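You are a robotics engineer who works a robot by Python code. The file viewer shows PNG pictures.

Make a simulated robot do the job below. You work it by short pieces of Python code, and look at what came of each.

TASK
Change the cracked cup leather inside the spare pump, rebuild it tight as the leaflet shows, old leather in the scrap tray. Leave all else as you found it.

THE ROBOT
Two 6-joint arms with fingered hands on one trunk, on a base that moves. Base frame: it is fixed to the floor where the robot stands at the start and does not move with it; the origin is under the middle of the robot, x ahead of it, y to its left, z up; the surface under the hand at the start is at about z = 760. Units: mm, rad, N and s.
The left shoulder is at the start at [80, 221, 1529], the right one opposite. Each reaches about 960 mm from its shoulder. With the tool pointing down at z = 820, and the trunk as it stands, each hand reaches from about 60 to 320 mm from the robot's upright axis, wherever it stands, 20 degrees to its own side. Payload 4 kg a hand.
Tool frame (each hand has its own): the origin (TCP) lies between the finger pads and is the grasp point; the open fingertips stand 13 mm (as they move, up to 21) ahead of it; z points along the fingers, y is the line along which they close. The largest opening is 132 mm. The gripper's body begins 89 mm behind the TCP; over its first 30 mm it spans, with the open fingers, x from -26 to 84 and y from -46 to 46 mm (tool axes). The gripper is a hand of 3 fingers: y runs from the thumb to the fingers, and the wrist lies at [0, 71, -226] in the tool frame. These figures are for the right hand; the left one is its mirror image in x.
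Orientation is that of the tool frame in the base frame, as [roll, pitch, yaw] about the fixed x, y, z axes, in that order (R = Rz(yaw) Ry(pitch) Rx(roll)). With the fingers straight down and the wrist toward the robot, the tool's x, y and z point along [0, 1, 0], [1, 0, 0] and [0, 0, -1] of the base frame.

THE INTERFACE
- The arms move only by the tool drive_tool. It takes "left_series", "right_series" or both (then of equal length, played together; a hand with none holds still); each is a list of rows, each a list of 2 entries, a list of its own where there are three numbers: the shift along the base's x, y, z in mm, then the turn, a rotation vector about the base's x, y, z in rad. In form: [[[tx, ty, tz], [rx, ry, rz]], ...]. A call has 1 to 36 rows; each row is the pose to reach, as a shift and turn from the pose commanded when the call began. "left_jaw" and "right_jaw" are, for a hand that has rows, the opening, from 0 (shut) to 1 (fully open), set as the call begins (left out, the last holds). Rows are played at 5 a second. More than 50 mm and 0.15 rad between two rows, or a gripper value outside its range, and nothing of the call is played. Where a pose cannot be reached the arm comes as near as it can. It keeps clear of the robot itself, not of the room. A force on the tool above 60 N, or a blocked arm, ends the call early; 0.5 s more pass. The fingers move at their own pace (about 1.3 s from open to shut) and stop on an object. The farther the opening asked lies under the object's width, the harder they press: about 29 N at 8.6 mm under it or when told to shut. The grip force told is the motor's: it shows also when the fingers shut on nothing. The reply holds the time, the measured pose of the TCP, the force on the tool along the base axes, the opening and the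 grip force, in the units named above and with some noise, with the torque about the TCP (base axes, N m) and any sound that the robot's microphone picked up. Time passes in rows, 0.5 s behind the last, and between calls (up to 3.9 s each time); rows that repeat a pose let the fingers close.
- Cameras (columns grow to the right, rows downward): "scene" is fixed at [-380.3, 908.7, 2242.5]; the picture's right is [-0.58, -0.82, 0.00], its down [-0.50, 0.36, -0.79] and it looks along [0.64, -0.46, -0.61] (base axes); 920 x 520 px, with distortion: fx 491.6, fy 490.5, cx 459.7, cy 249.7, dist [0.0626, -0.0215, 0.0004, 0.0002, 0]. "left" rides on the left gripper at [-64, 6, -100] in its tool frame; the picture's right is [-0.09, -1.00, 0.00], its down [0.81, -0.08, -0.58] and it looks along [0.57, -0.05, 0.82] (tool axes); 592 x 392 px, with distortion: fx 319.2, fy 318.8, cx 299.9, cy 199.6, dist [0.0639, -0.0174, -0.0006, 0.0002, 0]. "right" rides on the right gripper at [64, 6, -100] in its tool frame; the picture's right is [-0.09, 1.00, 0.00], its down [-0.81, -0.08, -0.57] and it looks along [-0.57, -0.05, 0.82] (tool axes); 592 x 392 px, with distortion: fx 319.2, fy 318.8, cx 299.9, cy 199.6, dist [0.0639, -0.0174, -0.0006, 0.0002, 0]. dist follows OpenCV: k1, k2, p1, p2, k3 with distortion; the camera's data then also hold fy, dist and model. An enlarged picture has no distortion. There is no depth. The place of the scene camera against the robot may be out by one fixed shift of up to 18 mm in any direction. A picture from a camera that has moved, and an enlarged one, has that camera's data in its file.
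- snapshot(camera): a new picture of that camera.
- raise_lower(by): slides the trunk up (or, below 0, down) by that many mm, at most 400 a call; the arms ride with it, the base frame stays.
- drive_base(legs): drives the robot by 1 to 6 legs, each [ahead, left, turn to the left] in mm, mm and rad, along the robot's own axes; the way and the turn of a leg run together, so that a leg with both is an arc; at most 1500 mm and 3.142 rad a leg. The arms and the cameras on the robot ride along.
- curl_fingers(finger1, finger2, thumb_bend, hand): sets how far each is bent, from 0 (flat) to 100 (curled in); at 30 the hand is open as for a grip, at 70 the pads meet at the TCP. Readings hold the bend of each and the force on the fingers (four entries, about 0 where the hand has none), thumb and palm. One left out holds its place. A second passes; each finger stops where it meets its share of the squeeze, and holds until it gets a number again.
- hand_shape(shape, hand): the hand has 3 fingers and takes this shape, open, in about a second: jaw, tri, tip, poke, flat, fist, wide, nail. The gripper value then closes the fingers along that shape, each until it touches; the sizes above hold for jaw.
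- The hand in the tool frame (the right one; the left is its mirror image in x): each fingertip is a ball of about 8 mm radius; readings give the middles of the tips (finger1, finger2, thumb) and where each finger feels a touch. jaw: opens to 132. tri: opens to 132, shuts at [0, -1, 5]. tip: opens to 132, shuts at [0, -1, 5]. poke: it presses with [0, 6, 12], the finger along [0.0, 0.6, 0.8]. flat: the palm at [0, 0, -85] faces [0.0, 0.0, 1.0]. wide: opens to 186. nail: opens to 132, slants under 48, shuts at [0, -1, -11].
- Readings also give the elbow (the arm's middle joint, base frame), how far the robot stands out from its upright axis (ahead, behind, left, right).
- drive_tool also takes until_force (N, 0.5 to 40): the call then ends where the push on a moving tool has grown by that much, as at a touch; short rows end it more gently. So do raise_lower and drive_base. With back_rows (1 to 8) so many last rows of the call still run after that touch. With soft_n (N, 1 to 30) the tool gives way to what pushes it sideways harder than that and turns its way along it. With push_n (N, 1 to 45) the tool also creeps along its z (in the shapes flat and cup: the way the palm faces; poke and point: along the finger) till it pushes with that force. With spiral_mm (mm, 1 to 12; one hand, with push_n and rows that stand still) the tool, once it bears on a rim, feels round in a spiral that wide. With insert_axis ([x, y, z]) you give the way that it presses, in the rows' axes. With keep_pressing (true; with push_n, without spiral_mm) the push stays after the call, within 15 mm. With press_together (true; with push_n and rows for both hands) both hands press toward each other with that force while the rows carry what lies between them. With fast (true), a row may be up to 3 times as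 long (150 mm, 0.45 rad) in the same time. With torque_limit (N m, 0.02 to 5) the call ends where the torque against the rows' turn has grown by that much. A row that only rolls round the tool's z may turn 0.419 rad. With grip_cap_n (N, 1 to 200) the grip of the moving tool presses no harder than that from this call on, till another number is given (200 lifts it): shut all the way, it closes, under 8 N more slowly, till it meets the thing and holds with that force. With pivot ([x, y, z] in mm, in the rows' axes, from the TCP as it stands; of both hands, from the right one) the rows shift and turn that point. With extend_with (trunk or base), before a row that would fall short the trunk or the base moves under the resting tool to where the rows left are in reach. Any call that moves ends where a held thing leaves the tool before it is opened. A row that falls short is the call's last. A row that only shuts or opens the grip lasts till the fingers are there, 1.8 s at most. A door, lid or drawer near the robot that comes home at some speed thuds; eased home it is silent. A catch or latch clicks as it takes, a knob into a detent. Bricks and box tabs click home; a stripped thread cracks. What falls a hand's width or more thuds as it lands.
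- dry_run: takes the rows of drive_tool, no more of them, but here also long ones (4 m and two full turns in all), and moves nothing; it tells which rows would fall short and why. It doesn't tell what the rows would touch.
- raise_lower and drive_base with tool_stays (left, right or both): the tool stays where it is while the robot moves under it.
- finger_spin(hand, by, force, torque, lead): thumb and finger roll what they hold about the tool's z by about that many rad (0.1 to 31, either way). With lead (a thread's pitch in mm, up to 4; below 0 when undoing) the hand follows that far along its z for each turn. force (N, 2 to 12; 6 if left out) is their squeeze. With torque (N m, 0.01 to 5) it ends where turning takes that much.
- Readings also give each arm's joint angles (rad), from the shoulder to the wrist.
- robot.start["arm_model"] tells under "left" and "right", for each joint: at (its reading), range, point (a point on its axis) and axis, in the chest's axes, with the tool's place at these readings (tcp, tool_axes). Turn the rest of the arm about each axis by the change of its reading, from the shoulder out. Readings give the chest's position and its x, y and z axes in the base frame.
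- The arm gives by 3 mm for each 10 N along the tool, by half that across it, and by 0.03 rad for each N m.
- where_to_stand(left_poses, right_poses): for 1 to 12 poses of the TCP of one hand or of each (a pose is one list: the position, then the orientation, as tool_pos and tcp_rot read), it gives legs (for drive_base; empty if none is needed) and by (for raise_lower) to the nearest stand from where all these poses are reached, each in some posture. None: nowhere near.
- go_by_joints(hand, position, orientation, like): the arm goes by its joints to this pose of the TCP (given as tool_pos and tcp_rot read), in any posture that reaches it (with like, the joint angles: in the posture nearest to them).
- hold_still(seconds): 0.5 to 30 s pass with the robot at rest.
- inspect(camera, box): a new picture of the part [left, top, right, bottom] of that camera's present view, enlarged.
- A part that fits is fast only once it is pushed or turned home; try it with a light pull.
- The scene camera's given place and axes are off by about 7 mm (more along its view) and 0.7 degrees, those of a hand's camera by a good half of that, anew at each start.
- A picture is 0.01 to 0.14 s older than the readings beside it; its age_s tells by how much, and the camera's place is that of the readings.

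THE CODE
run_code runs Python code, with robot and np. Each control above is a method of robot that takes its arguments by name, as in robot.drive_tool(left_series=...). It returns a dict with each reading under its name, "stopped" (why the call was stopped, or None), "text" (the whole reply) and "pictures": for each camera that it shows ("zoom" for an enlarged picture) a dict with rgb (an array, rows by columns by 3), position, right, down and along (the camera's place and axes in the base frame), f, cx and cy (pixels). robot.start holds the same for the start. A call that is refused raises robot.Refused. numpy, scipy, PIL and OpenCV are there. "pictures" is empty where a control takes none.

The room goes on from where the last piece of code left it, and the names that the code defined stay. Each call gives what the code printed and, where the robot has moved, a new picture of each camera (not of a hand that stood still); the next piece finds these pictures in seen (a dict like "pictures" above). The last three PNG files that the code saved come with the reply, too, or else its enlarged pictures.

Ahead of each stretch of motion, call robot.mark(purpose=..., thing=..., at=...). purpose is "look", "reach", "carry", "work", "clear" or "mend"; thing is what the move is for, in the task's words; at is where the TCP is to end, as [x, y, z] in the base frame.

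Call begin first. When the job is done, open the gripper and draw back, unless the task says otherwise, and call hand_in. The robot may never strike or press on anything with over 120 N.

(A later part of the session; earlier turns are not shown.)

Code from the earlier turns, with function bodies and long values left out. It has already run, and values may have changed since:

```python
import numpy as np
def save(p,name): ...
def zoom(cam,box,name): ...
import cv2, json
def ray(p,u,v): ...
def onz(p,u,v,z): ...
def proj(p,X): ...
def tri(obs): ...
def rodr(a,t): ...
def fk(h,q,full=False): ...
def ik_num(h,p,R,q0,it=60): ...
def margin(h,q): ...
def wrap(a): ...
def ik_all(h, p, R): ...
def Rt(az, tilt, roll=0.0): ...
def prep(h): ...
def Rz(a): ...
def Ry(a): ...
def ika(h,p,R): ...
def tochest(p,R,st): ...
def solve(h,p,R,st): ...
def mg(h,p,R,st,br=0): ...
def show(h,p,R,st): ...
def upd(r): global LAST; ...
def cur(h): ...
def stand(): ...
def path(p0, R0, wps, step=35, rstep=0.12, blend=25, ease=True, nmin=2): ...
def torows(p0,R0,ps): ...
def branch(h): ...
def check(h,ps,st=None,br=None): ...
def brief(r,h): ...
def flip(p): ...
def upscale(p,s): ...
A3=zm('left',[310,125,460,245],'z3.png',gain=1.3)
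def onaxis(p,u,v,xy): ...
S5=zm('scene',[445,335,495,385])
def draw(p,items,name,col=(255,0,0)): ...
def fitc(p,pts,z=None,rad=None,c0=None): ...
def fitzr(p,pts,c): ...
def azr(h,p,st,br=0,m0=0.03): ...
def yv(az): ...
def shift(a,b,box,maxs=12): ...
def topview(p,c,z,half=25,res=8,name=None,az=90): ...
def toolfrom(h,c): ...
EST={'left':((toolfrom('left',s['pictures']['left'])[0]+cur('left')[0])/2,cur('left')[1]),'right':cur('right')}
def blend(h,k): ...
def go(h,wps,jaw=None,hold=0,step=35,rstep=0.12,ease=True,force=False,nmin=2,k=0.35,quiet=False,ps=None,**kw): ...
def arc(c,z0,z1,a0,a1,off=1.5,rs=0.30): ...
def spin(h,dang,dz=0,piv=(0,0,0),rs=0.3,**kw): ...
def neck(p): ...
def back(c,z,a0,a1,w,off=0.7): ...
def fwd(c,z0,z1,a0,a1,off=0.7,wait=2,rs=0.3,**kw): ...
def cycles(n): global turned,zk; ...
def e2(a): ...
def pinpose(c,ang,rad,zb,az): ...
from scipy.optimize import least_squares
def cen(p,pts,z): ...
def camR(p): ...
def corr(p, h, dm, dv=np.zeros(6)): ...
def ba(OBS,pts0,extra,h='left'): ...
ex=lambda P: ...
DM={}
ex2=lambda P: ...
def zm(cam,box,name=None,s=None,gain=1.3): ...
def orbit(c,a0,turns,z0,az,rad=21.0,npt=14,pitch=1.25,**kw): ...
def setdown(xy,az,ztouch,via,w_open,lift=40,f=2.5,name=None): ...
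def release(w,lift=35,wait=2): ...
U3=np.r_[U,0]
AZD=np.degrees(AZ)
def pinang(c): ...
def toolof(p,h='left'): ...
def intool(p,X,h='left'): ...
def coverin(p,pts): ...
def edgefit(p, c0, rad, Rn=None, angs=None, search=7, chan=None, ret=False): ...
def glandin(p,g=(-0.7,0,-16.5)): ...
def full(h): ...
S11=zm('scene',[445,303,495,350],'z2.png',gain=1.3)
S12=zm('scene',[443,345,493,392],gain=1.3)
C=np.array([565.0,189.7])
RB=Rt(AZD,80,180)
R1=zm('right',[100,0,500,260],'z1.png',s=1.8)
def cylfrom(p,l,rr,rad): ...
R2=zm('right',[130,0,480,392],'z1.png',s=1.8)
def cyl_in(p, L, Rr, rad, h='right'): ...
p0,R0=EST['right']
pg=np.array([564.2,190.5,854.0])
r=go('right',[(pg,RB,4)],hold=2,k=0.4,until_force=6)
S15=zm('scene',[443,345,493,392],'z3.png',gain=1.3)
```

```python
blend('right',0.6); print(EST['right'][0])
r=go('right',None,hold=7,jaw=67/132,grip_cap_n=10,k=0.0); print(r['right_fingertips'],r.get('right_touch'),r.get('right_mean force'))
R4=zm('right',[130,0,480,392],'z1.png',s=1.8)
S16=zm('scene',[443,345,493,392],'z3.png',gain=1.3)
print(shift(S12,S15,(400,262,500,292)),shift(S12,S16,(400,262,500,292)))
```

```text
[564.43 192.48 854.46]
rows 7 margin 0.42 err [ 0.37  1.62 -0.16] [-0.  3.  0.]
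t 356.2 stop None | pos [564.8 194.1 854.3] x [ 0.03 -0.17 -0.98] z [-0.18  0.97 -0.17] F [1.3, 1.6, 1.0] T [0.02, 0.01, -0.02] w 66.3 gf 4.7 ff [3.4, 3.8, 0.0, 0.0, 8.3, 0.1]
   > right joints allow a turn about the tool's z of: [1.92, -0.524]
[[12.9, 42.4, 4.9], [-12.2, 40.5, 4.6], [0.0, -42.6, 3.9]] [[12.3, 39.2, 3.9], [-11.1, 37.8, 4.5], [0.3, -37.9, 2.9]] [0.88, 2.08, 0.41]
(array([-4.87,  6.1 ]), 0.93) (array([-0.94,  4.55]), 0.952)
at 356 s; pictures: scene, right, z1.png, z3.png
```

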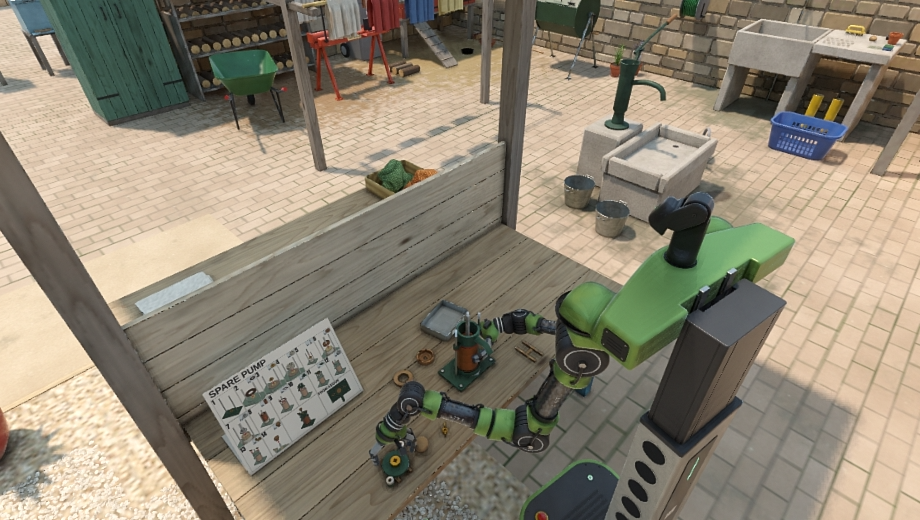

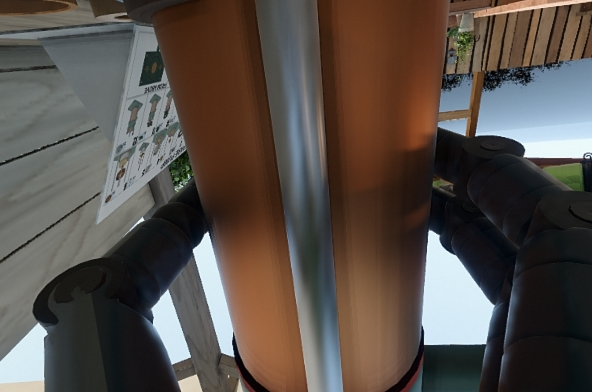

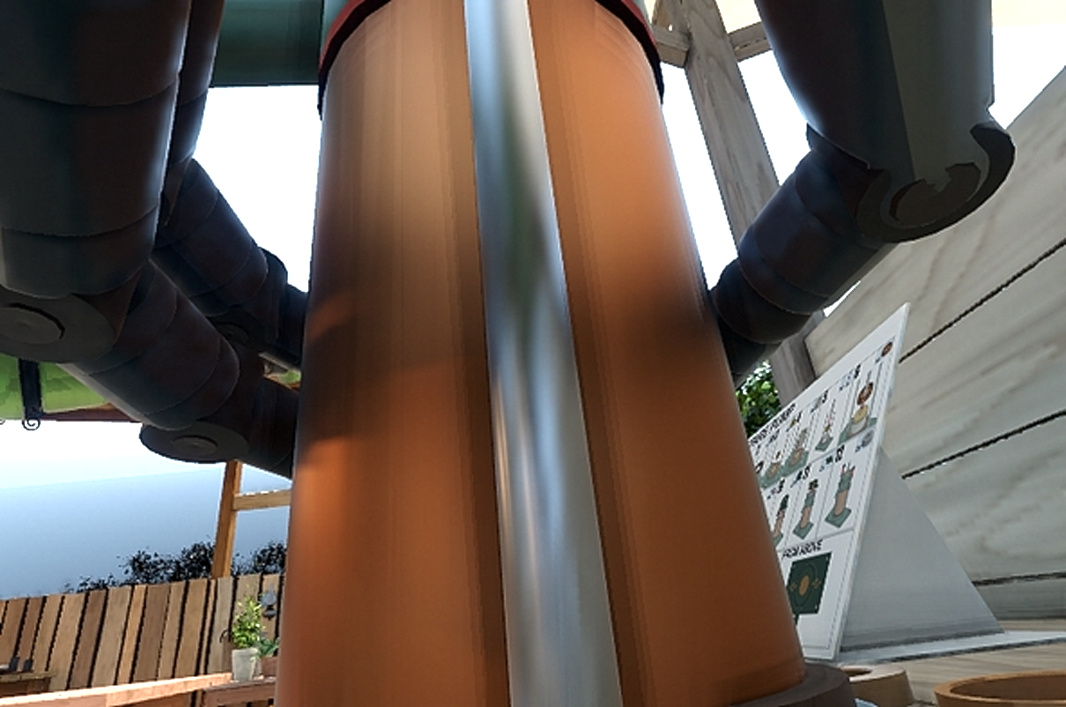

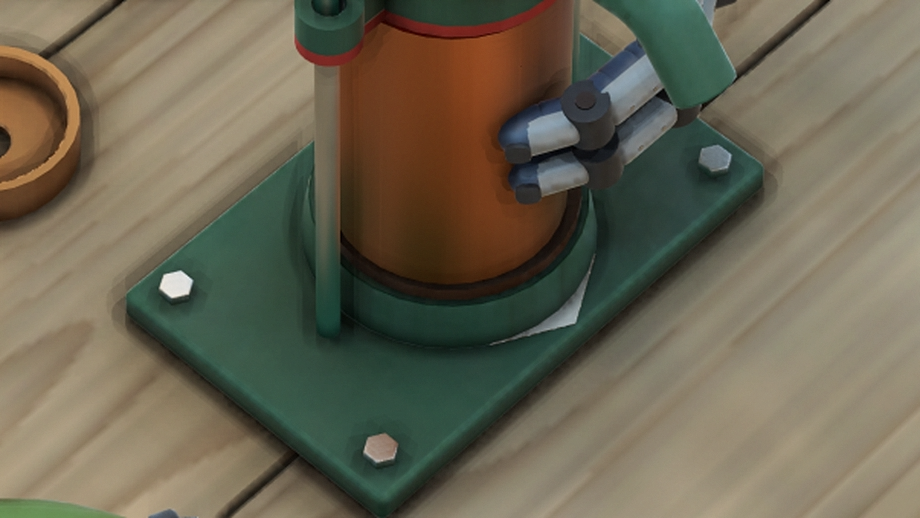

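```python
def st_(r,h='right'): print('   tips',r[h+'_fingertips'],'mean',r.get(h+'_mean force'))
p0,R0=EST['right']
r=go('right',None,hold=5,jaw=60/132,grip_cap_n=20,k=0.0); st_(r)
S17=zm('scene',[443,345,493,392],'z2.png',gain=1.3); print(shift(S12,S17,(400,262,500,292)))
```

```text
rows 5 margin 0.42 err [ 0.47  2.02 -0.16] [0. 1. 0.]
t 357.6 stop None | pos [564.9 194.5 854.3] x [ 0.03 -0.17 -0.98] z [-0.18  0.97 -0.17] F [1.8, 3.1, -0.2] T [-0.02, 0.01, 0.0] w 64.7 gf 15.6 ff [7.7, 8.5, 0.0, 0.1, 18.4, 0.0]
   > right joints allow a turn about the tool's z of: [1.92, -0.524]
   tips [[12.4, 41.0, 4.6], [-11.8, 40.0, 5.2], [0.0, -42.6, 3.9]] mean [1.6, 2.67, 0.32]
(array([-0.89,  4.54]), 0.952)
at 358 s; pictures: scene, z2.png
```

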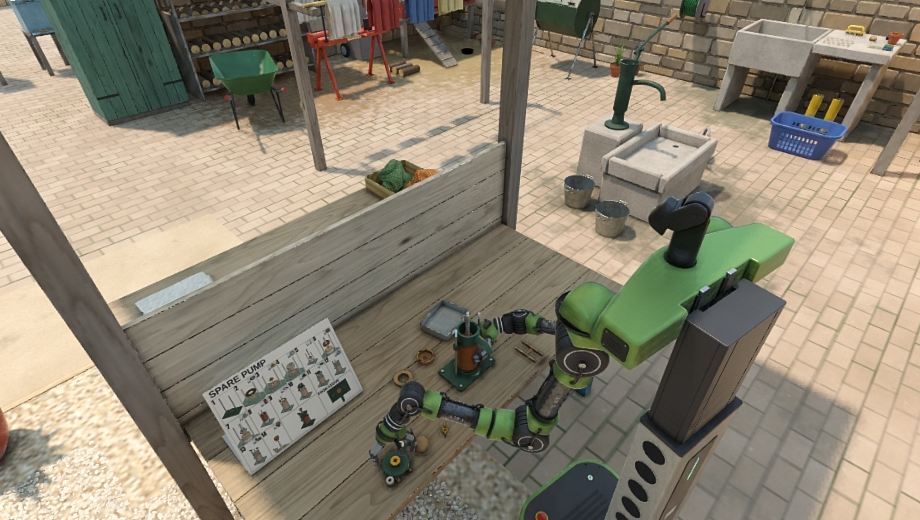

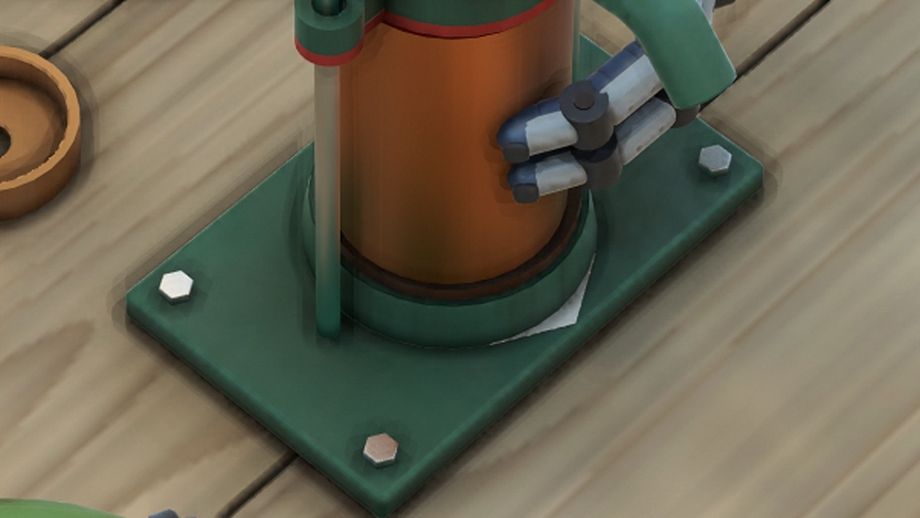

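```python
robot.mark(purpose='carry',thing='pump barrel with gasket and head',at=[600,-20,1135])
p0,R0=EST['right']; BAR_OFF=(p0.copy(),R0.copy())
r=go('right',None,ps=[(p0+[0.2,0.3,z],R0) for z in (0,1.5,3,4.5,6,7,7,7,7)],jaw=56/132,grip_cap_n=26,k=0.0); st_(r)
S18=zm('scene',[443,345,493,392],'z2.png',gain=1.3); print('bottom',shift(S17,S18,(400,262,500,292),20),'gasket',shift(S17,S18,(390,22,520,50),20),'finger',shift(S17,S18,(500,90,620,210),20))
R5=zm('right',[130,0,480,392],'z1.png',s=1.8)
```

```text
rows 9 margin 0.42 err [-1.13  2.22 -1.06] [-2.  0.  2.]
t 360.0 stop None | pos [563.5 195.  860.4] x [ 0.03 -0.17 -0.98] z [-0.18  0.97 -0.17] F [2.3, 5.1, -0.9] T [0.02, 0.0, 0.05] w 63.7 gf 26.1 ff [11.5, 12.3, 0.1, 0.1, 26.4, 0.0]
   > right joints allow a turn about the tool's z of: [2.094, -0.698]
   tips [[11.5, 40.9, 5.6], [-11.8, 40.0, 5.2], [0.5, -40.7, 3.3]] mean [1.99, 5.96, -2.66]
bottom (array([ 3.54, -0.18]), 0.993) gasket (array([ 2.05, -0.09]), 0.972) finger (array([ -0.89, -10.76]), 0.979)
at 360 s; pictures: scene, right, z2.png, z1.png
```

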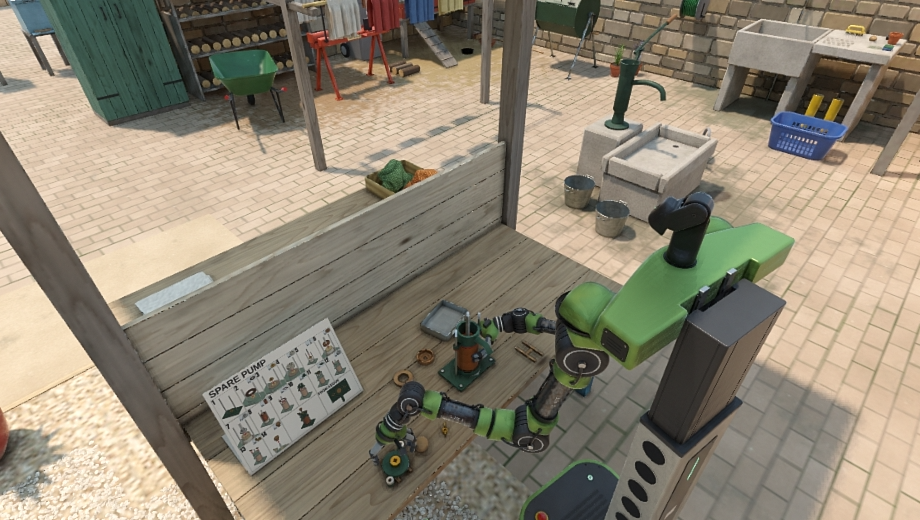

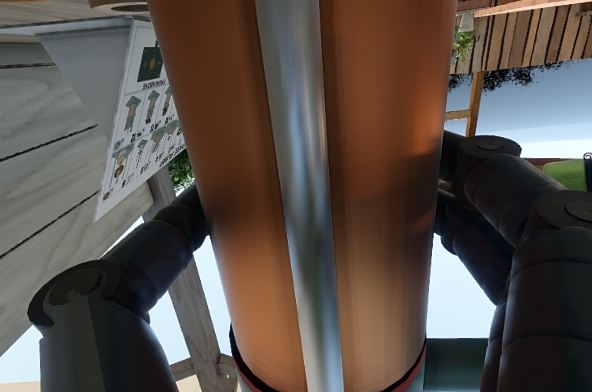

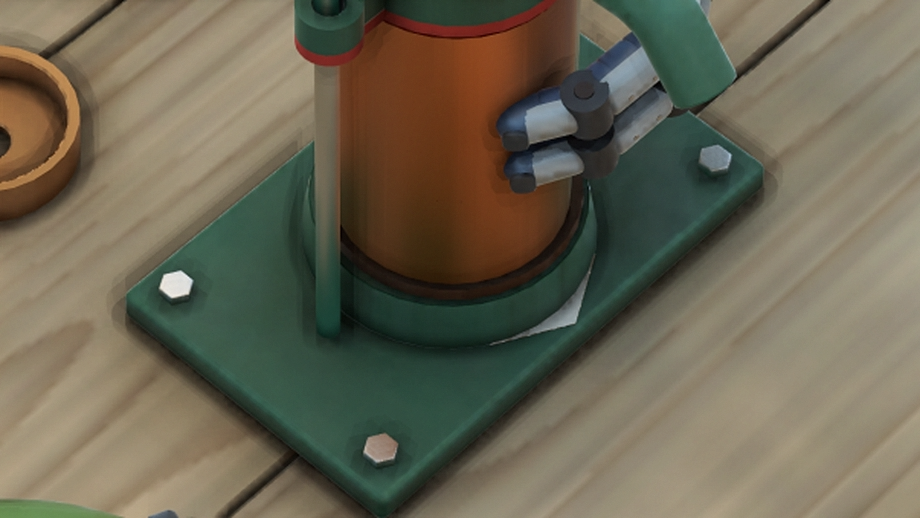

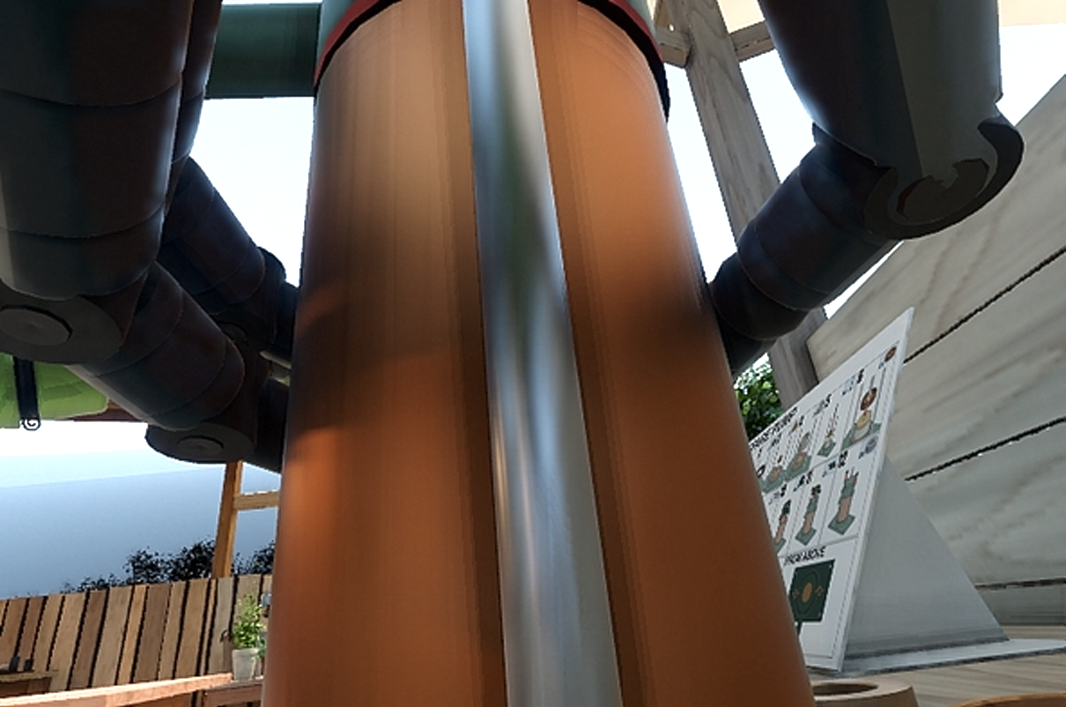

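```python
robot.mark(purpose='mend',thing='pump barrel',at=[564,193,866])
p0,R0=EST['right']
r=go('right',None,ps=[(p0+[0,0,z],R0) for z in (1.5,3,4.5,6)],k=0.0,until_force=8); st_(r); print(r.get('right_touch'))
S19=zm('scene',[443,345,493,392],'z2.png',gain=1.3); print('bottom',shift(S18,S19,(400,262,500,292),20),'gasket',shift(S18,S19,(390,22,520,50),20),'finger',shift(S18,S19,(500,80,620,200),20))
```

```text
rows 4 margin 0.47 err [-1.13  2.32 -7.06] [-2.  0.  2.]
t 361.4 stop stopped in row 4 (right hand): the force on the tool changed by as much as was asked; the commanded pose now lies on the row's line, as far along as the tool got | pos [563.5 195.1 860.4] x [ 0.03 -0.17 -0.98] z [-0.18  0.97 -0.17] F [0.2, 4.5, -1.1] T [0.0, -0.02, 0.02] w 63.2 gf 25.7 ff [11.7, 12.7, 0.0, 0.0, 25.9, 0.0]
   > right joints allow a turn about the tool's z of: [2.094, -0.698]
   > stopped in row 4 (right hand): the force on the tool changed by as much as was asked; the commanded pose now lies on the row's line, as far along as the tool got
   tips [[11.5, 40.9, 5.6], [-11.8, 40.0, 5.2], [0.5, -40.7, 3.3]] mean None
[[11.7, 38.5, 5.3], [-10.6, 37.7, 3.9], [0.2, -38.1, 1.9]]
bottom (array([0.02, 0.01]), 0.999) gasket (array([ 0.03, -0.  ]), 0.999) finger (array([-0.04,  0.02]), 1.0)
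at 361 s; pictures: scene, z2.png
```

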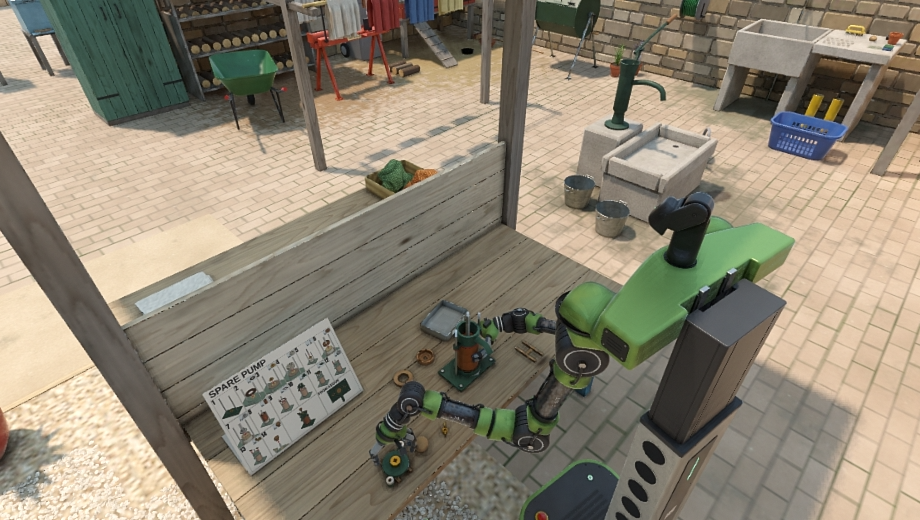

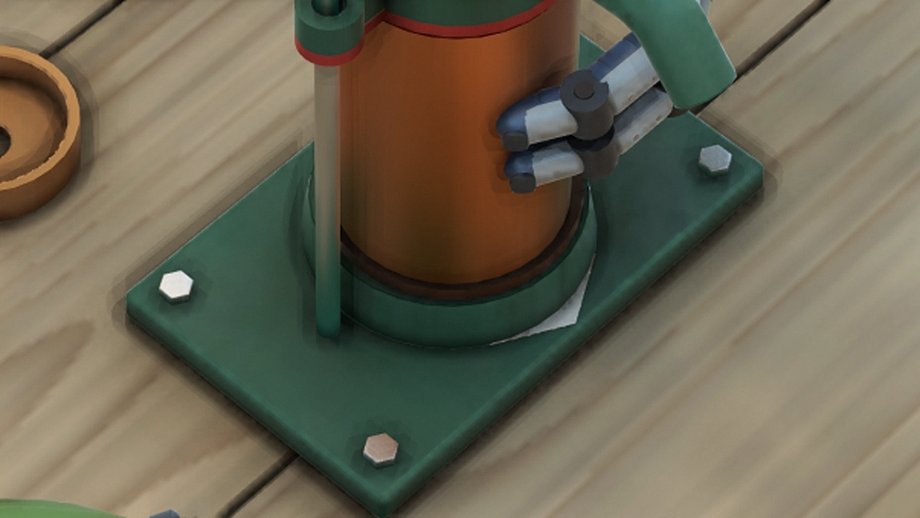

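```python
robot.mark(purpose='carry',thing='pump barrel with gasket and head',at=[600,-20,1140])
EST['right']=(np.array([p0[0],p0[1],860.6]),R0); p0,R0=EST['right']
r=go('right',None,ps=[(p0+[0,0,z],R0) for z in (1,2.5,4,5.5,7,8.5,10,10,10,10)],k=0.0,until_force=32); st_(r)
S20=zm('scene',[443,345,493,392],'z2.png',gain=1.3); print('bottom',shift(S19,S20,(400,262,500,292),20),'gasket',shift(S19,S20,(390,25,520,50),24),'finger',shift(S19,S20,(500,80,620,200),24))
```

```text
rows 10 margin 0.46 err [-1.53  2.02 -2.9 ] [-2.  5.  7.]
t 363.6 stop None | pos [563.1 194.8 867.7] x [ 0.03 -0.17 -0.98] z [-0.19  0.97 -0.17] F [1.1, 6.1, -5.9] T [0.0, -0.02, 0.01] w 63.6 gf 26.3 ff [11.7, 12.8, 0.0, 0.1, 26.3, 0.1]
   > right joints allow a turn about the tool's z of: [2.094, -0.698]
   tips [[11.9, 39.7, 6.0], [-11.8, 40.0, 5.2], [-0.4, -40.8, 3.0]] mean [1.44, 6.53, -6.66]
bottom (array([ 0.34, -0.4 ]), 0.994) gasket (array([ 0.33, -0.3 ]), 0.984) finger (array([  2.02, -16.68]), 0.991)
at 364 s; pictures: scene, right, z2.png
```

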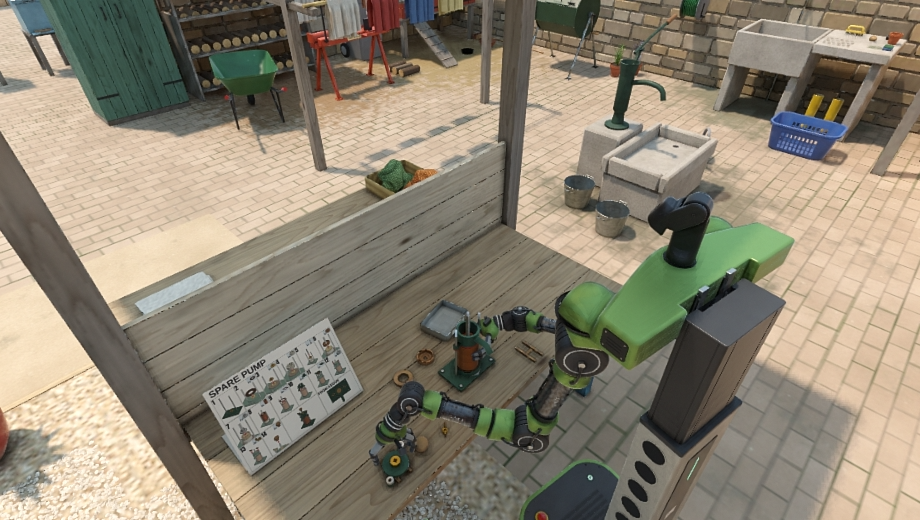

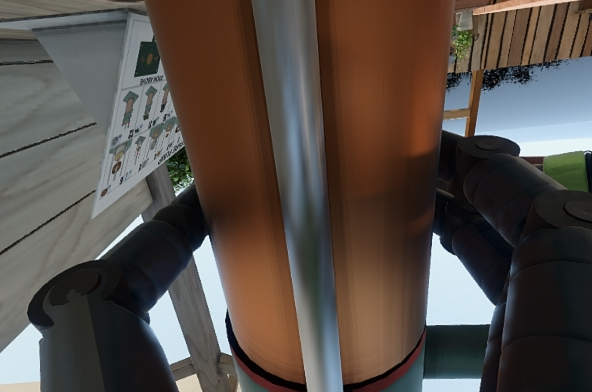

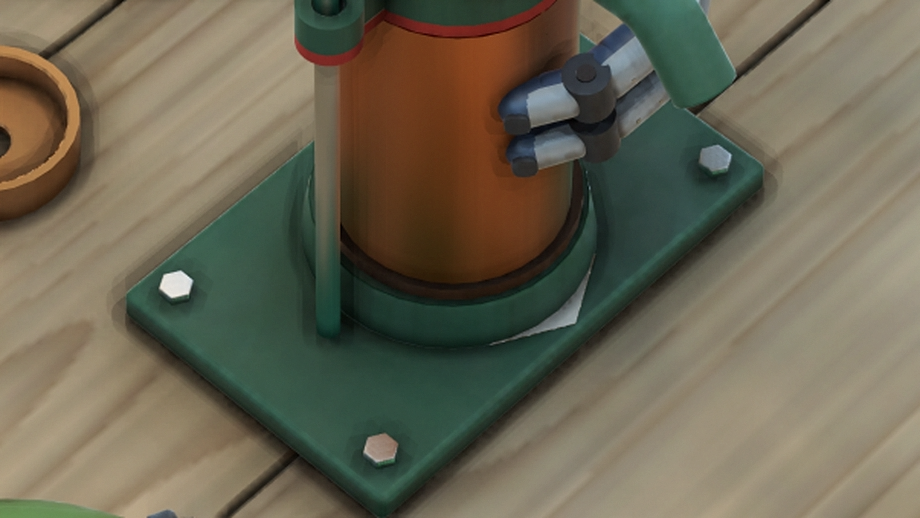

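```python
S21=zm('scene',[445,335,495,385],'z1.png',gain=1.2); save(S5,'z2.png')
CS=C+[8.0,8.1]
def scenecirc(p,rad,z,angs,c0=None,search=8):
    im=cv2.GaussianBlur(p['rgb'].astype(np.float32),(0,0),1.0); c=np.r_[c0,z]; a=np.radians(np.array(angs)); D=np.stack([np.cos(a),np.sin(a),0*a],1)
    for it in range(3):
        uv=proj(p,c+D*rad); t=proj(p,c+D*rad+np.cross([0,0,1],D)*0.3)-uv; t/=np.linalg.norm(t,axis=1)[:,None]; n=np.stack([t[:,1],-t[:,0]],1)
        s=np.arange(-search,search+.01,0.25); G=uv[:,None,:]+n[:,None,:]*s[None,:,None]
        v=cv2.remap(im,G[...,0].astype(np.float32),G[...,1].astype(np.float32),cv2.INTER_LINEAR)
        g=np.linalg.norm(v[:,4:]-v[:,:-4],axis=2); pts=uv+n*s[2:-2][g.argmax(1)][:,None]
        sol=least_squares(lambda x:np.sum((proj(p,np.r_[x,z]+D*rad)-pts)*n,1),c[:2],loss='cauchy',f_scale=0.8); c=np.r_[sol.x,z]; search=max(3,search*.6)
    return c[:2],round(float(np.median(np.abs(sol.fun))),2)
print('leather',fitc(corr(dict(A3,isflip=True),'left',DM['left']),[(489,133),(707,120),(600,43),(590,210),(520,78),(680,65),(520,188),(675,180)],z=776))
print('head bore',fitc(S11,[(328,283),(541,283),(435,366),(410,210),(460,210),(360,342),(510,342)],z=967.5),'outer',fitc(S11,[(306,285),(564,285),(435,383),(410,192),(460,194),(345,355),(525,355)],z=967.5))
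```

```text
leather (array([689.65, 294.03,  32.16]), np.float64(0.73))
head bore (array([573.6 , 196.59,  33.78]), np.float64(0.26)) outer (array([573.71, 196.49,  40.97]), np.float64(0.33))
at 364 s; pictures: z1.png, z2.png
```

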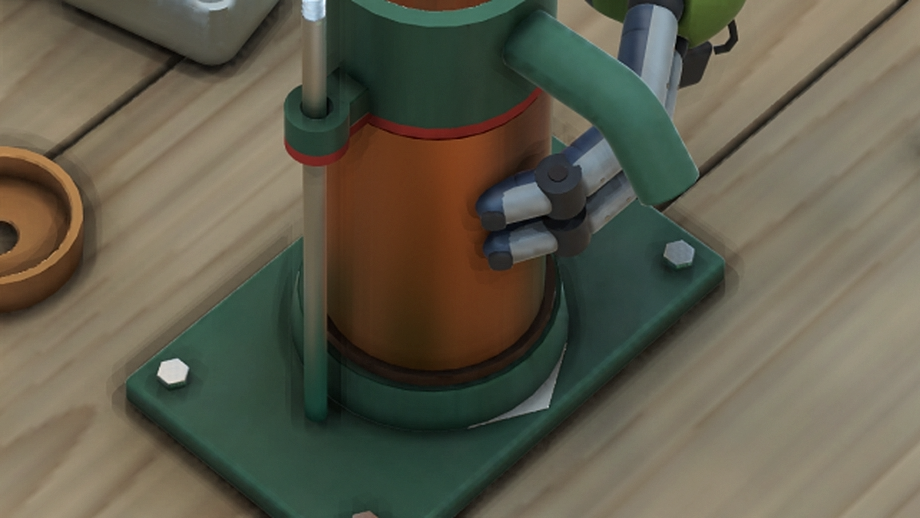

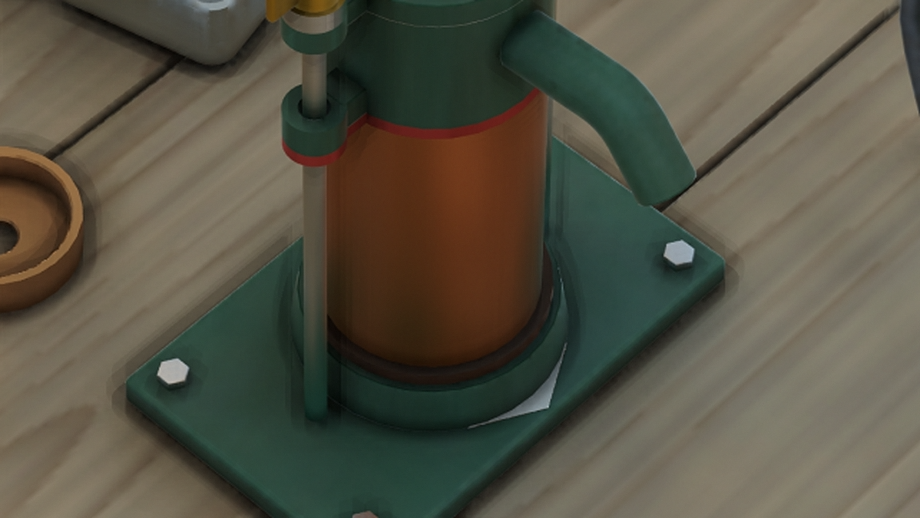

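```python
FE={}
def init(name,pts,z,angs):
    x,e=fitc(S5,pts,z=z); FE[name]=(x[2],z,angs,x[:2]); c,e2=scenecirc(S5,x[2],z,angs,x[:2],4); FE[name]=(x[2],z,angs,c); print(name,x,e,c,e2)
init('barrel',[(331,322),(360,351),(435,368),(500,352),(540,305)],787,range(100,226,4))
init('foot',[(330,345),(370,374),(435,386),(510,366),(550,320),(560,280)],783,range(105,236,4))
init('topg',[(370,125),(400,135),(440,139),(500,127),(540,101)],912,range(125,205,3))
def offs(p):
    for n,(rad,z,angs,c) in FE.items():
        c2,e=scenecirc(p,rad,z,angs,c,6); print('  ',n,c2-c,e)
offs(S21)
for nm,b in dict(bedge=(505,290,560,345),bfront=(390,345,480,376),head=(283,85,350,168),spout=(520,15,690,120),rod=(302,200,330,400)).items(): print(nm,shift(S5,S21,b))
```

```text
barrel [576.95 194.64  41.05] 0.52 [578.63 194.3 ] 0.48
foot [577.24 193.95  45.89] 0.56 [576.11 193.38] 1.35
topg [577.1  193.58  44.91] 0.02 [578.82 195.84] 0.43
   barrel [-1.89  0.24] 0.28
   foot [-0.76  2.02] 0.47
   topg [-0.78  0.12] 0.99
bedge (array([1.12, 5.29]), 0.928)
bfront (array([3.95, 4.15]), 0.943)
head (array([ 1.69, -0.34]), 0.961)
spout (array([-12,  -3]), -1)
rod (array([ 0.07, -0.09]), 0.998)
at 364 s; pictures: none, as the robot has not moved
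```

```python
robot.mark(purpose='mend',thing='pump barrel',at=[566,195,868])
p0,R0=EST['right']; a=p0+2.6*U3+[0.3,0,-1.1]; b=a+[2.3,0,0]
r=go('right',None,ps=[((p0+a)/2,R0),(a,R0),(a,R0),((a+b)/2,R0),(b,R0),(b,R0),(b,R0)],k=0.0); st_(r)
S21=zm('scene',[445,335,495,385],'z1.png',gain=1.2); offs(S21)
for nm,b_ in dict(bfront=(390,345,480,376),head=(283,85,350,168)).items(): print(nm,shift(S5,S21,b_))
```

```text
rows 7 margin 0.49 err [-3.14  0.17 -1.  ] [0. 6. 7.]
t 365.1 stop None | pos [563.6 195.5 868.5] x [ 0.03 -0.17 -0.98] z [-0.19  0.97 -0.17] F [-3.6, 0.0, -7.3] T [0.03, -0.01, 0.02] w 63.4 gf 24.5 ff [13.8, 14.3, 0.1, 0.1, 24.3, 0.0]
   > right joints allow a turn about the tool's z of: [2.094, -0.698]
   tips [[12.4, 40.5, 6.6], [-11.7, 41.0, 5.0], [0.0, -39.7, 3.0]] mean [-3.99, 0.12, -6.58]
   barrel [-1.66  0.28] 0.38
   foot [-0.73  2.04] 0.57
   topg [-0.41  0.35] 0.98
bfront (array([3.57, 3.75]), 0.949)
head (array([ 1.25, -0.78]), 0.97)
at 365 s; pictures: scene, z1.png
```

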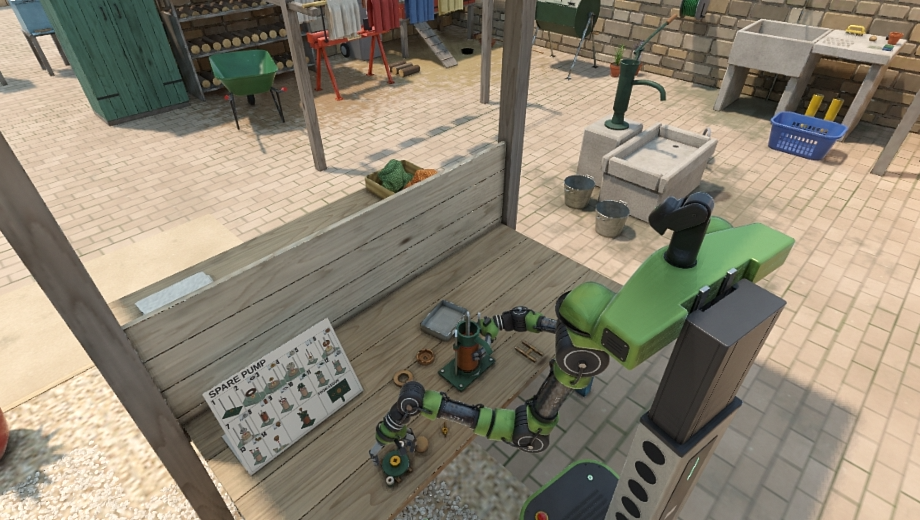

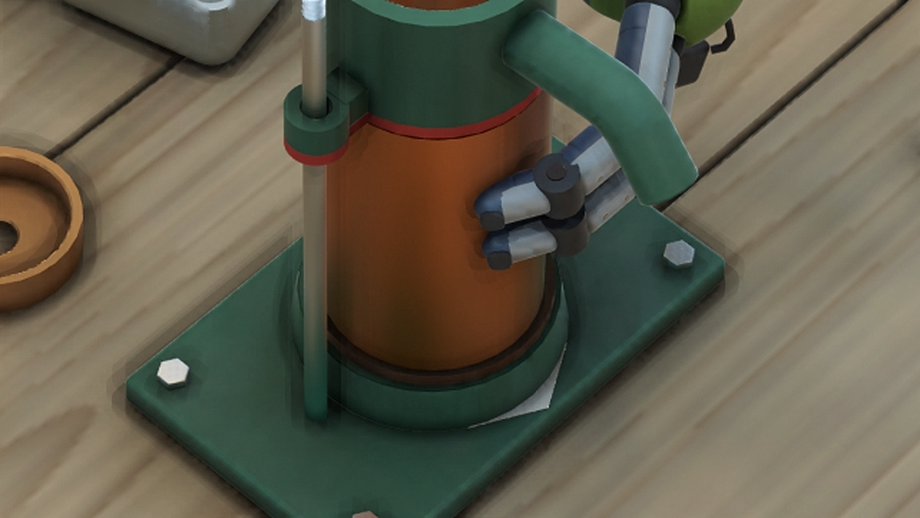

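```python
p0,R0=EST['right']; b=p0+[2.2,0,0]
r=go('right',None,ps=[((p0+b)/2,R0),(b,R0),(b,R0),(b,R0)],k=0.0); st_(r)
S21=zm('scene',[445,335,495,385],'z1.png',gain=1.2); offs(S21)
for nm,b_ in dict(bfront=(390,345,480,376),head=(283,85,350,168)).items(): print(nm,shift(S5,S21,b_))
```

```text
rows 4 margin 0.47 err [-2.84  0.47 -2.4 ] [1. 6. 5.]
t 366.0 stop None | pos [566.1 195.8 867.1] x [ 0.03 -0.17 -0.98] z [-0.19  0.97 -0.17] F [-7.2, -1.9, -5.2] T [0.0, -0.01, -0.03] w 63.9 gf 25.9 ff [15.0, 15.3, 0.0, 0.1, 23.1, 0.0]
   > right joints allow a turn about the tool's z of: [2.094, -0.698]
   tips [[12.6, 41.5, 5.2], [-12.5, 42.2, 4.8], [0.3, -39.4, 3.3]] mean [-6.34, -1.42, -4.79]
   barrel [-1.55  0.3 ] 0.4
   foot [-0.73  2.11] 0.61
   topg [-0.49  0.04] 1.0
bfront (array([3.05, 3.7 ]), 0.953)
head (array([ 0.99, -0.89]), 0.977)
at 366 s; pictures: scene, z1.png
```

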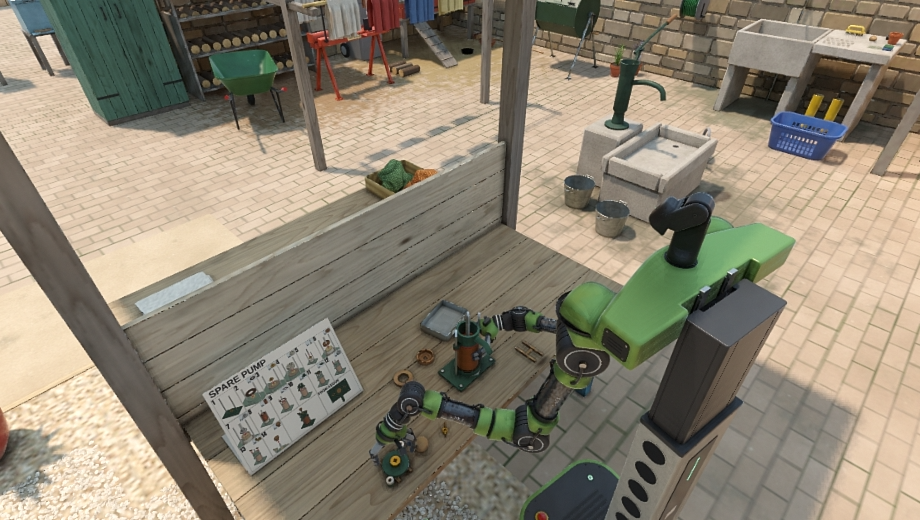

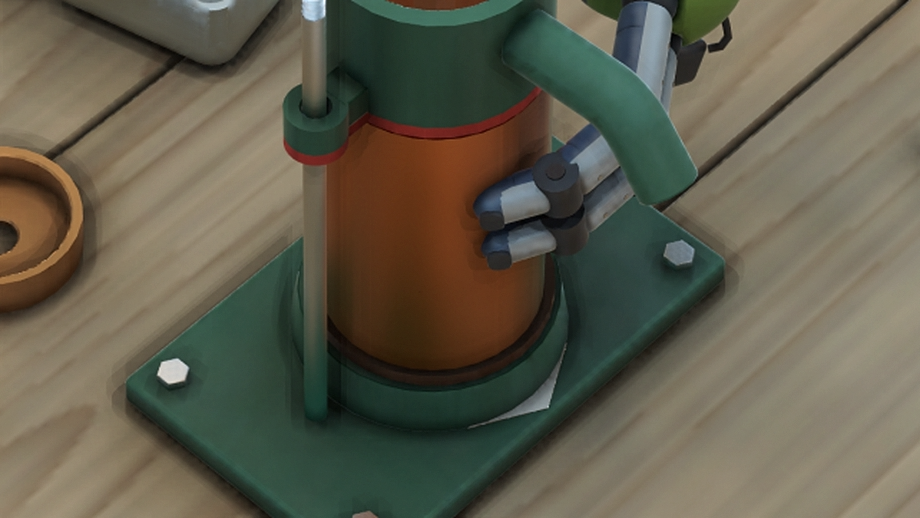

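```python
p0,R0=EST['right']; b=p0+[2.6,0.3,0.6]
r=go('right',None,ps=[((p0+b)/2,R0),(b,R0),(b,R0),(b,R0)],k=0.0); st_(r)
S21=zm('scene',[445,335,495,385],'z1.png',gain=1.2); offs(S21)
for nm,b_ in dict(bfront=(390,345,480,376),head=(283,85,350,168)).items(): print(nm,shift(S5,S21,b_))
```

```text
rows 4 margin 0.45 err [-5.64  0.87 -0.9 ] [1. 6. 5.]
t 366.9 stop None | pos [565.9 196.5 869.2] x [ 0.03 -0.17 -0.98] z [-0.19  0.97 -0.17] F [-10.2, -3.6, -6.1] T [0.0, 0.03, -0.06] w 63.8 gf 25.9 ff [16.1, 16.2, 0.1, 0.0, 22.0, 0.0]
   > right joints allow a turn about the tool's z of: [2.094, -0.698]
   tips [[11.5, 42.5, 5.4], [-12.5, 42.2, 4.8], [-0.5, -37.7, 3.2]] mean [-9.73, -2.53, -5.76]
   barrel [-1.25  0.44] 0.26
   foot [-0.71  2.07] 0.59
   topg [0.35 0.49] 1.05
bfront (array([2.83, 3.07]), 0.961)
head (array([ 0.07, -1.67]), 0.985)
at 367 s; pictures: scene, z1.png
```

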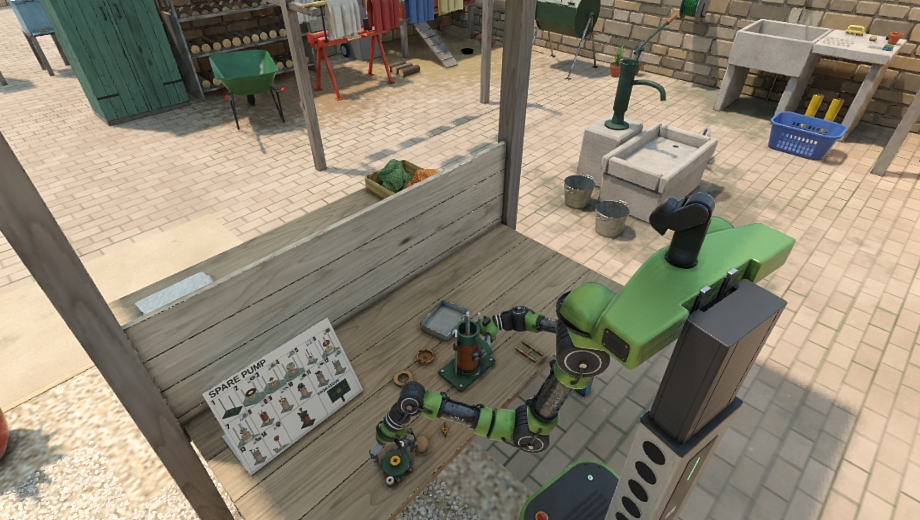

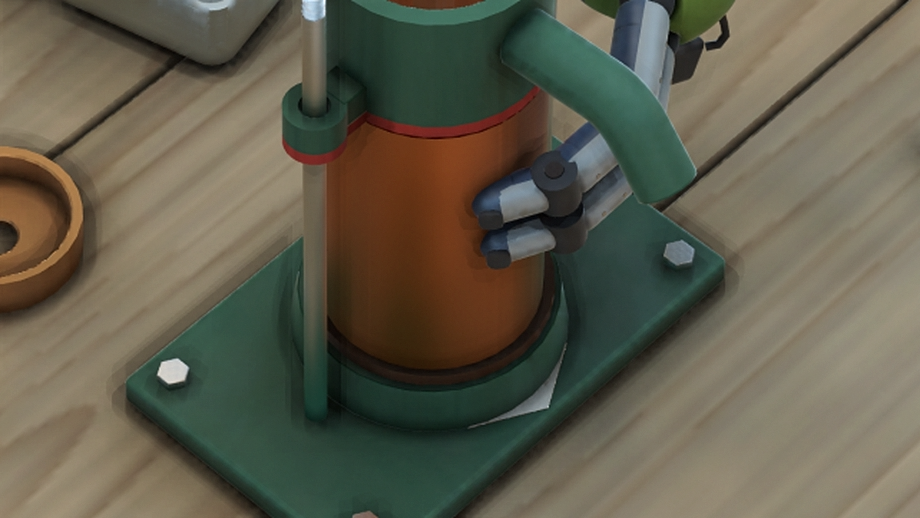

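```python
robot.mark(purpose='clear',thing='pump barrel',at=[575,140,870])
p0,R0=EST['right']; b=p0+[-6.3,-0.8,-1.2]
r=go('right',None,ps=[((p0+b)/2,R0),(b,R0),(b,R0)],k=0.0); st_(r)
r=go('right',None,hold=3,jaw=92/132,k=0.5,quiet=True)
S21=zm('scene',[445,335,495,385],'z1.png',gain=1.2); offs(S21)
robot.mark(purpose='reach',thing='piston rod',at=[566,186,1016])
q=np.r_[C,0]-52*U3
r=go('right',[(q+[0,0,875],RB,25),(q+[0,0,1016],RB,35)],k=0.6)
R6=zm('right',[170,0,440,300],'z2.png',s=1.8)
S22=zm('scene',[445,303,495,350],'z3.png',gain=1.3)
```

```text
rows 3 margin 0.46 err [-0.64  0.07 -0.9 ] [2. 3. 1.]
t 367.7 stop None | pos [564.6 194.9 868. ] x [ 0.03 -0.17 -0.98] z [-0.18  0.97 -0.17] F [0.7, 0.0, -7.3] T [0.0, -0.04, 0.0] w 63.9 gf 26.0 ff [13.1, 13.1, 0.1, 0.0, 26.2, 0.0]
   > right joints allow a turn about the tool's z of: [2.094, -0.698]
   tips [[10.7, 42.0, 5.4], [-12.5, 42.2, 4.8], [-0.5, -37.7, 3.2]] mean None
   barrel [-1.42  0.32] 0.42
   foot [-0.73  2.04] 0.68
   topg [-0.38 -0.03] 1.02
rows 8 margin 0.51 err [ 0.36  1.98 -0.1 ] [2. 3. 3.]
t 372.8 stop None | pos [ 575.1  140.6 1015.9] x [ 0.03 -0.17 -0.98] z [-0.19  0.97 -0.17] F [-0.2, -0.3, 0.1] T [0.02, -0.01, 0.02] w 90.1 gf 0.1 ff [0.0, 0.0, 0.0, 0.0, 0.1, 0.0]
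   > right joints allow a turn about the tool's z of: [2.094, -2.269]
at 373 s; pictures: scene, right, z1.png, z2.png, z3.png
```

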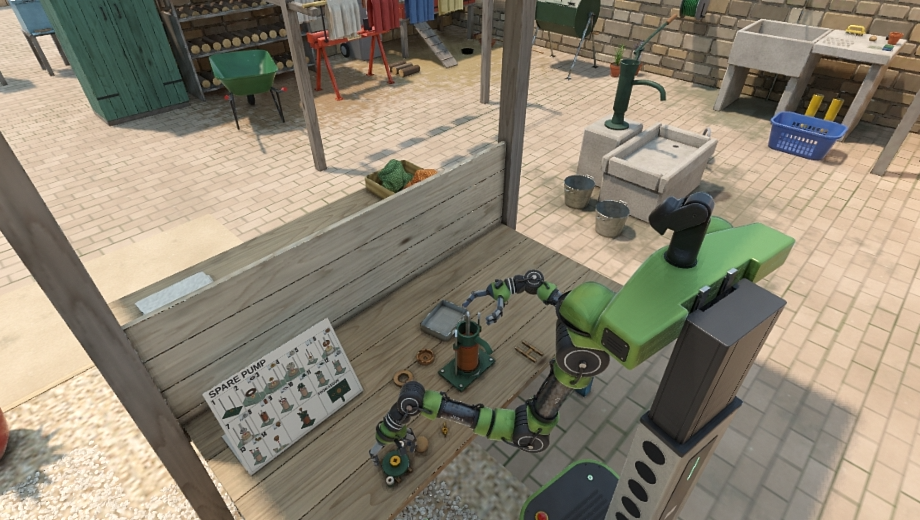

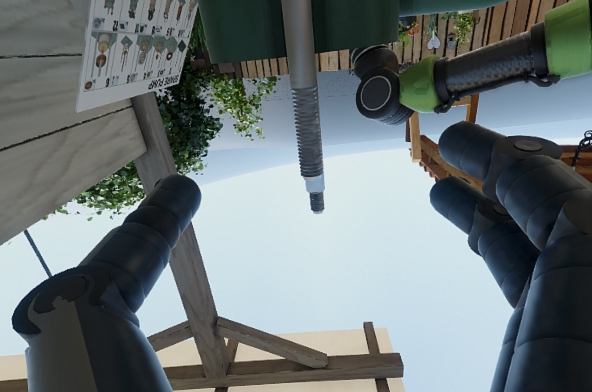

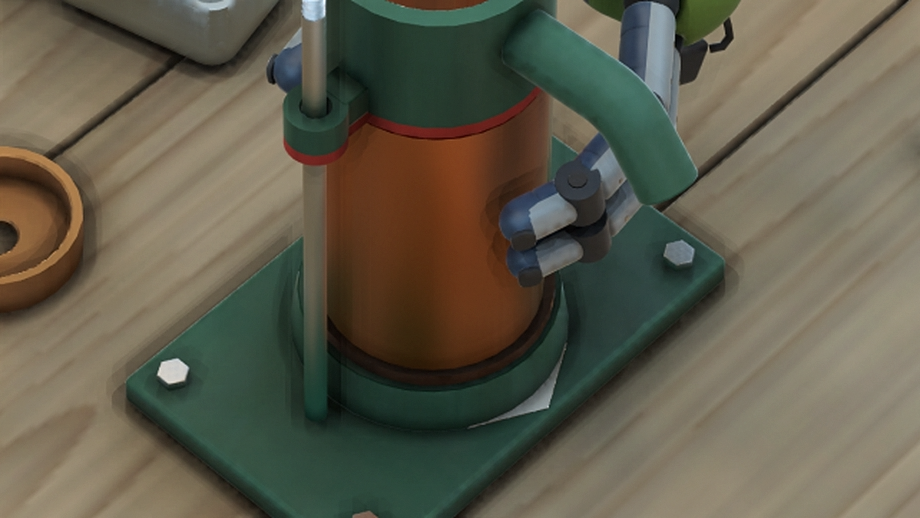

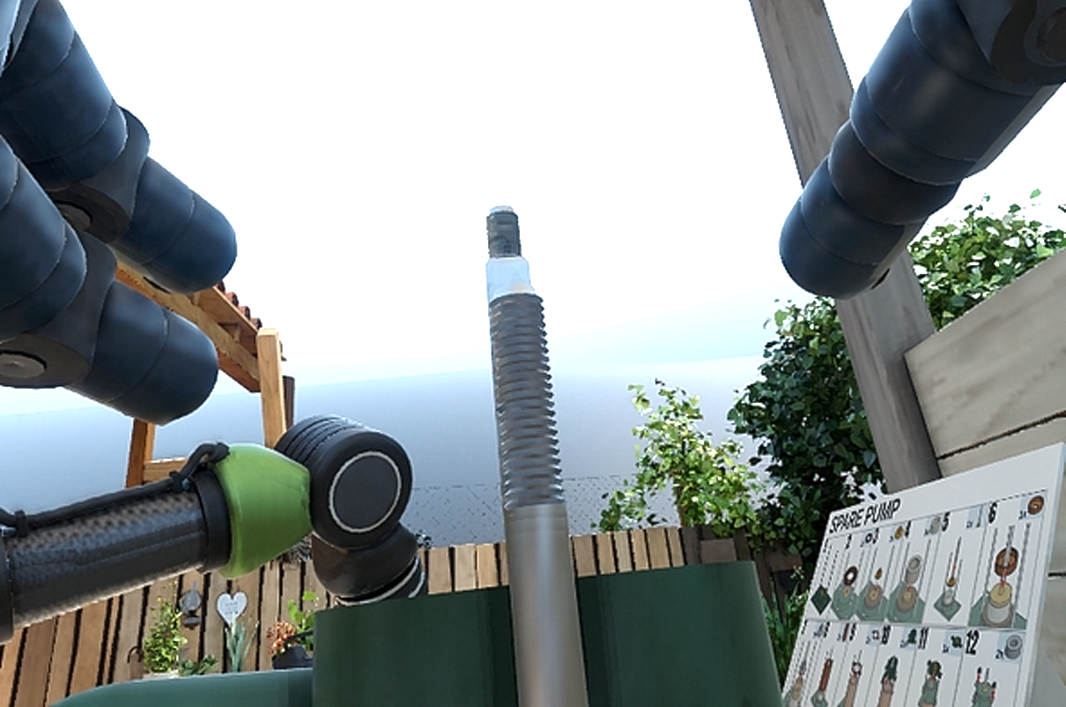

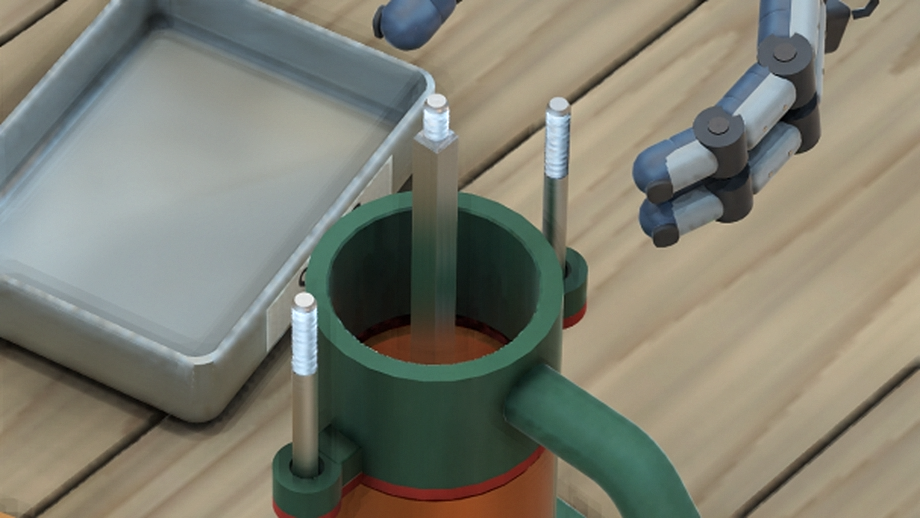

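```python
RP=Rt(AZD,86,180); PP=np.r_[C,1014]-4.5*RP[:,2]+0.5*RP[:,1]
print([round(mg('right',PP+[0,0,z],RP,stand(),1),2) for z in (0,100,210)],[round(mg('right',[520,385,z],Rt(a,86,180),stand(),1),2) for a in (70,80,90) for z in (1220,962)])
r=go('right',[(PP,RP,14)],jaw=26/132,k=0.5,hold=1)
R7=zm('right',[220,90,400,280],'z2.png',s=1.5)
S23=zm('scene',[450,300,490,335],'z3.png',gain=1.3)
```

```text
[np.float64(0.97), np.float64(0.78), np.float64(0.6)] [np.float64(0.34), np.float64(-0.1), np.float64(0.0), np.float64(-0.13), np.float64(-0.17), np.float64(0.6)]
rows 6 margin 0.93 err [-0.35 -0.7   1.59] [-5.  5.  5.]
t 374.5 stop None | pos [ 565.   184.5 1015.9] x [ 0.01 -0.07 -1.  ] z [-0.19  0.98 -0.07] F [0.0, 0.7, -0.3] T [0.03, 0.04, 0.02] w 25.8 gf 0.1 ff [0.0, 0.0, 0.0, 0.0, 0.1, 0.1]
   > right joints allow a turn about the tool's z of: [2.443, -2.269]
at 374 s; pictures: scene, right, z2.png, z3.png
```

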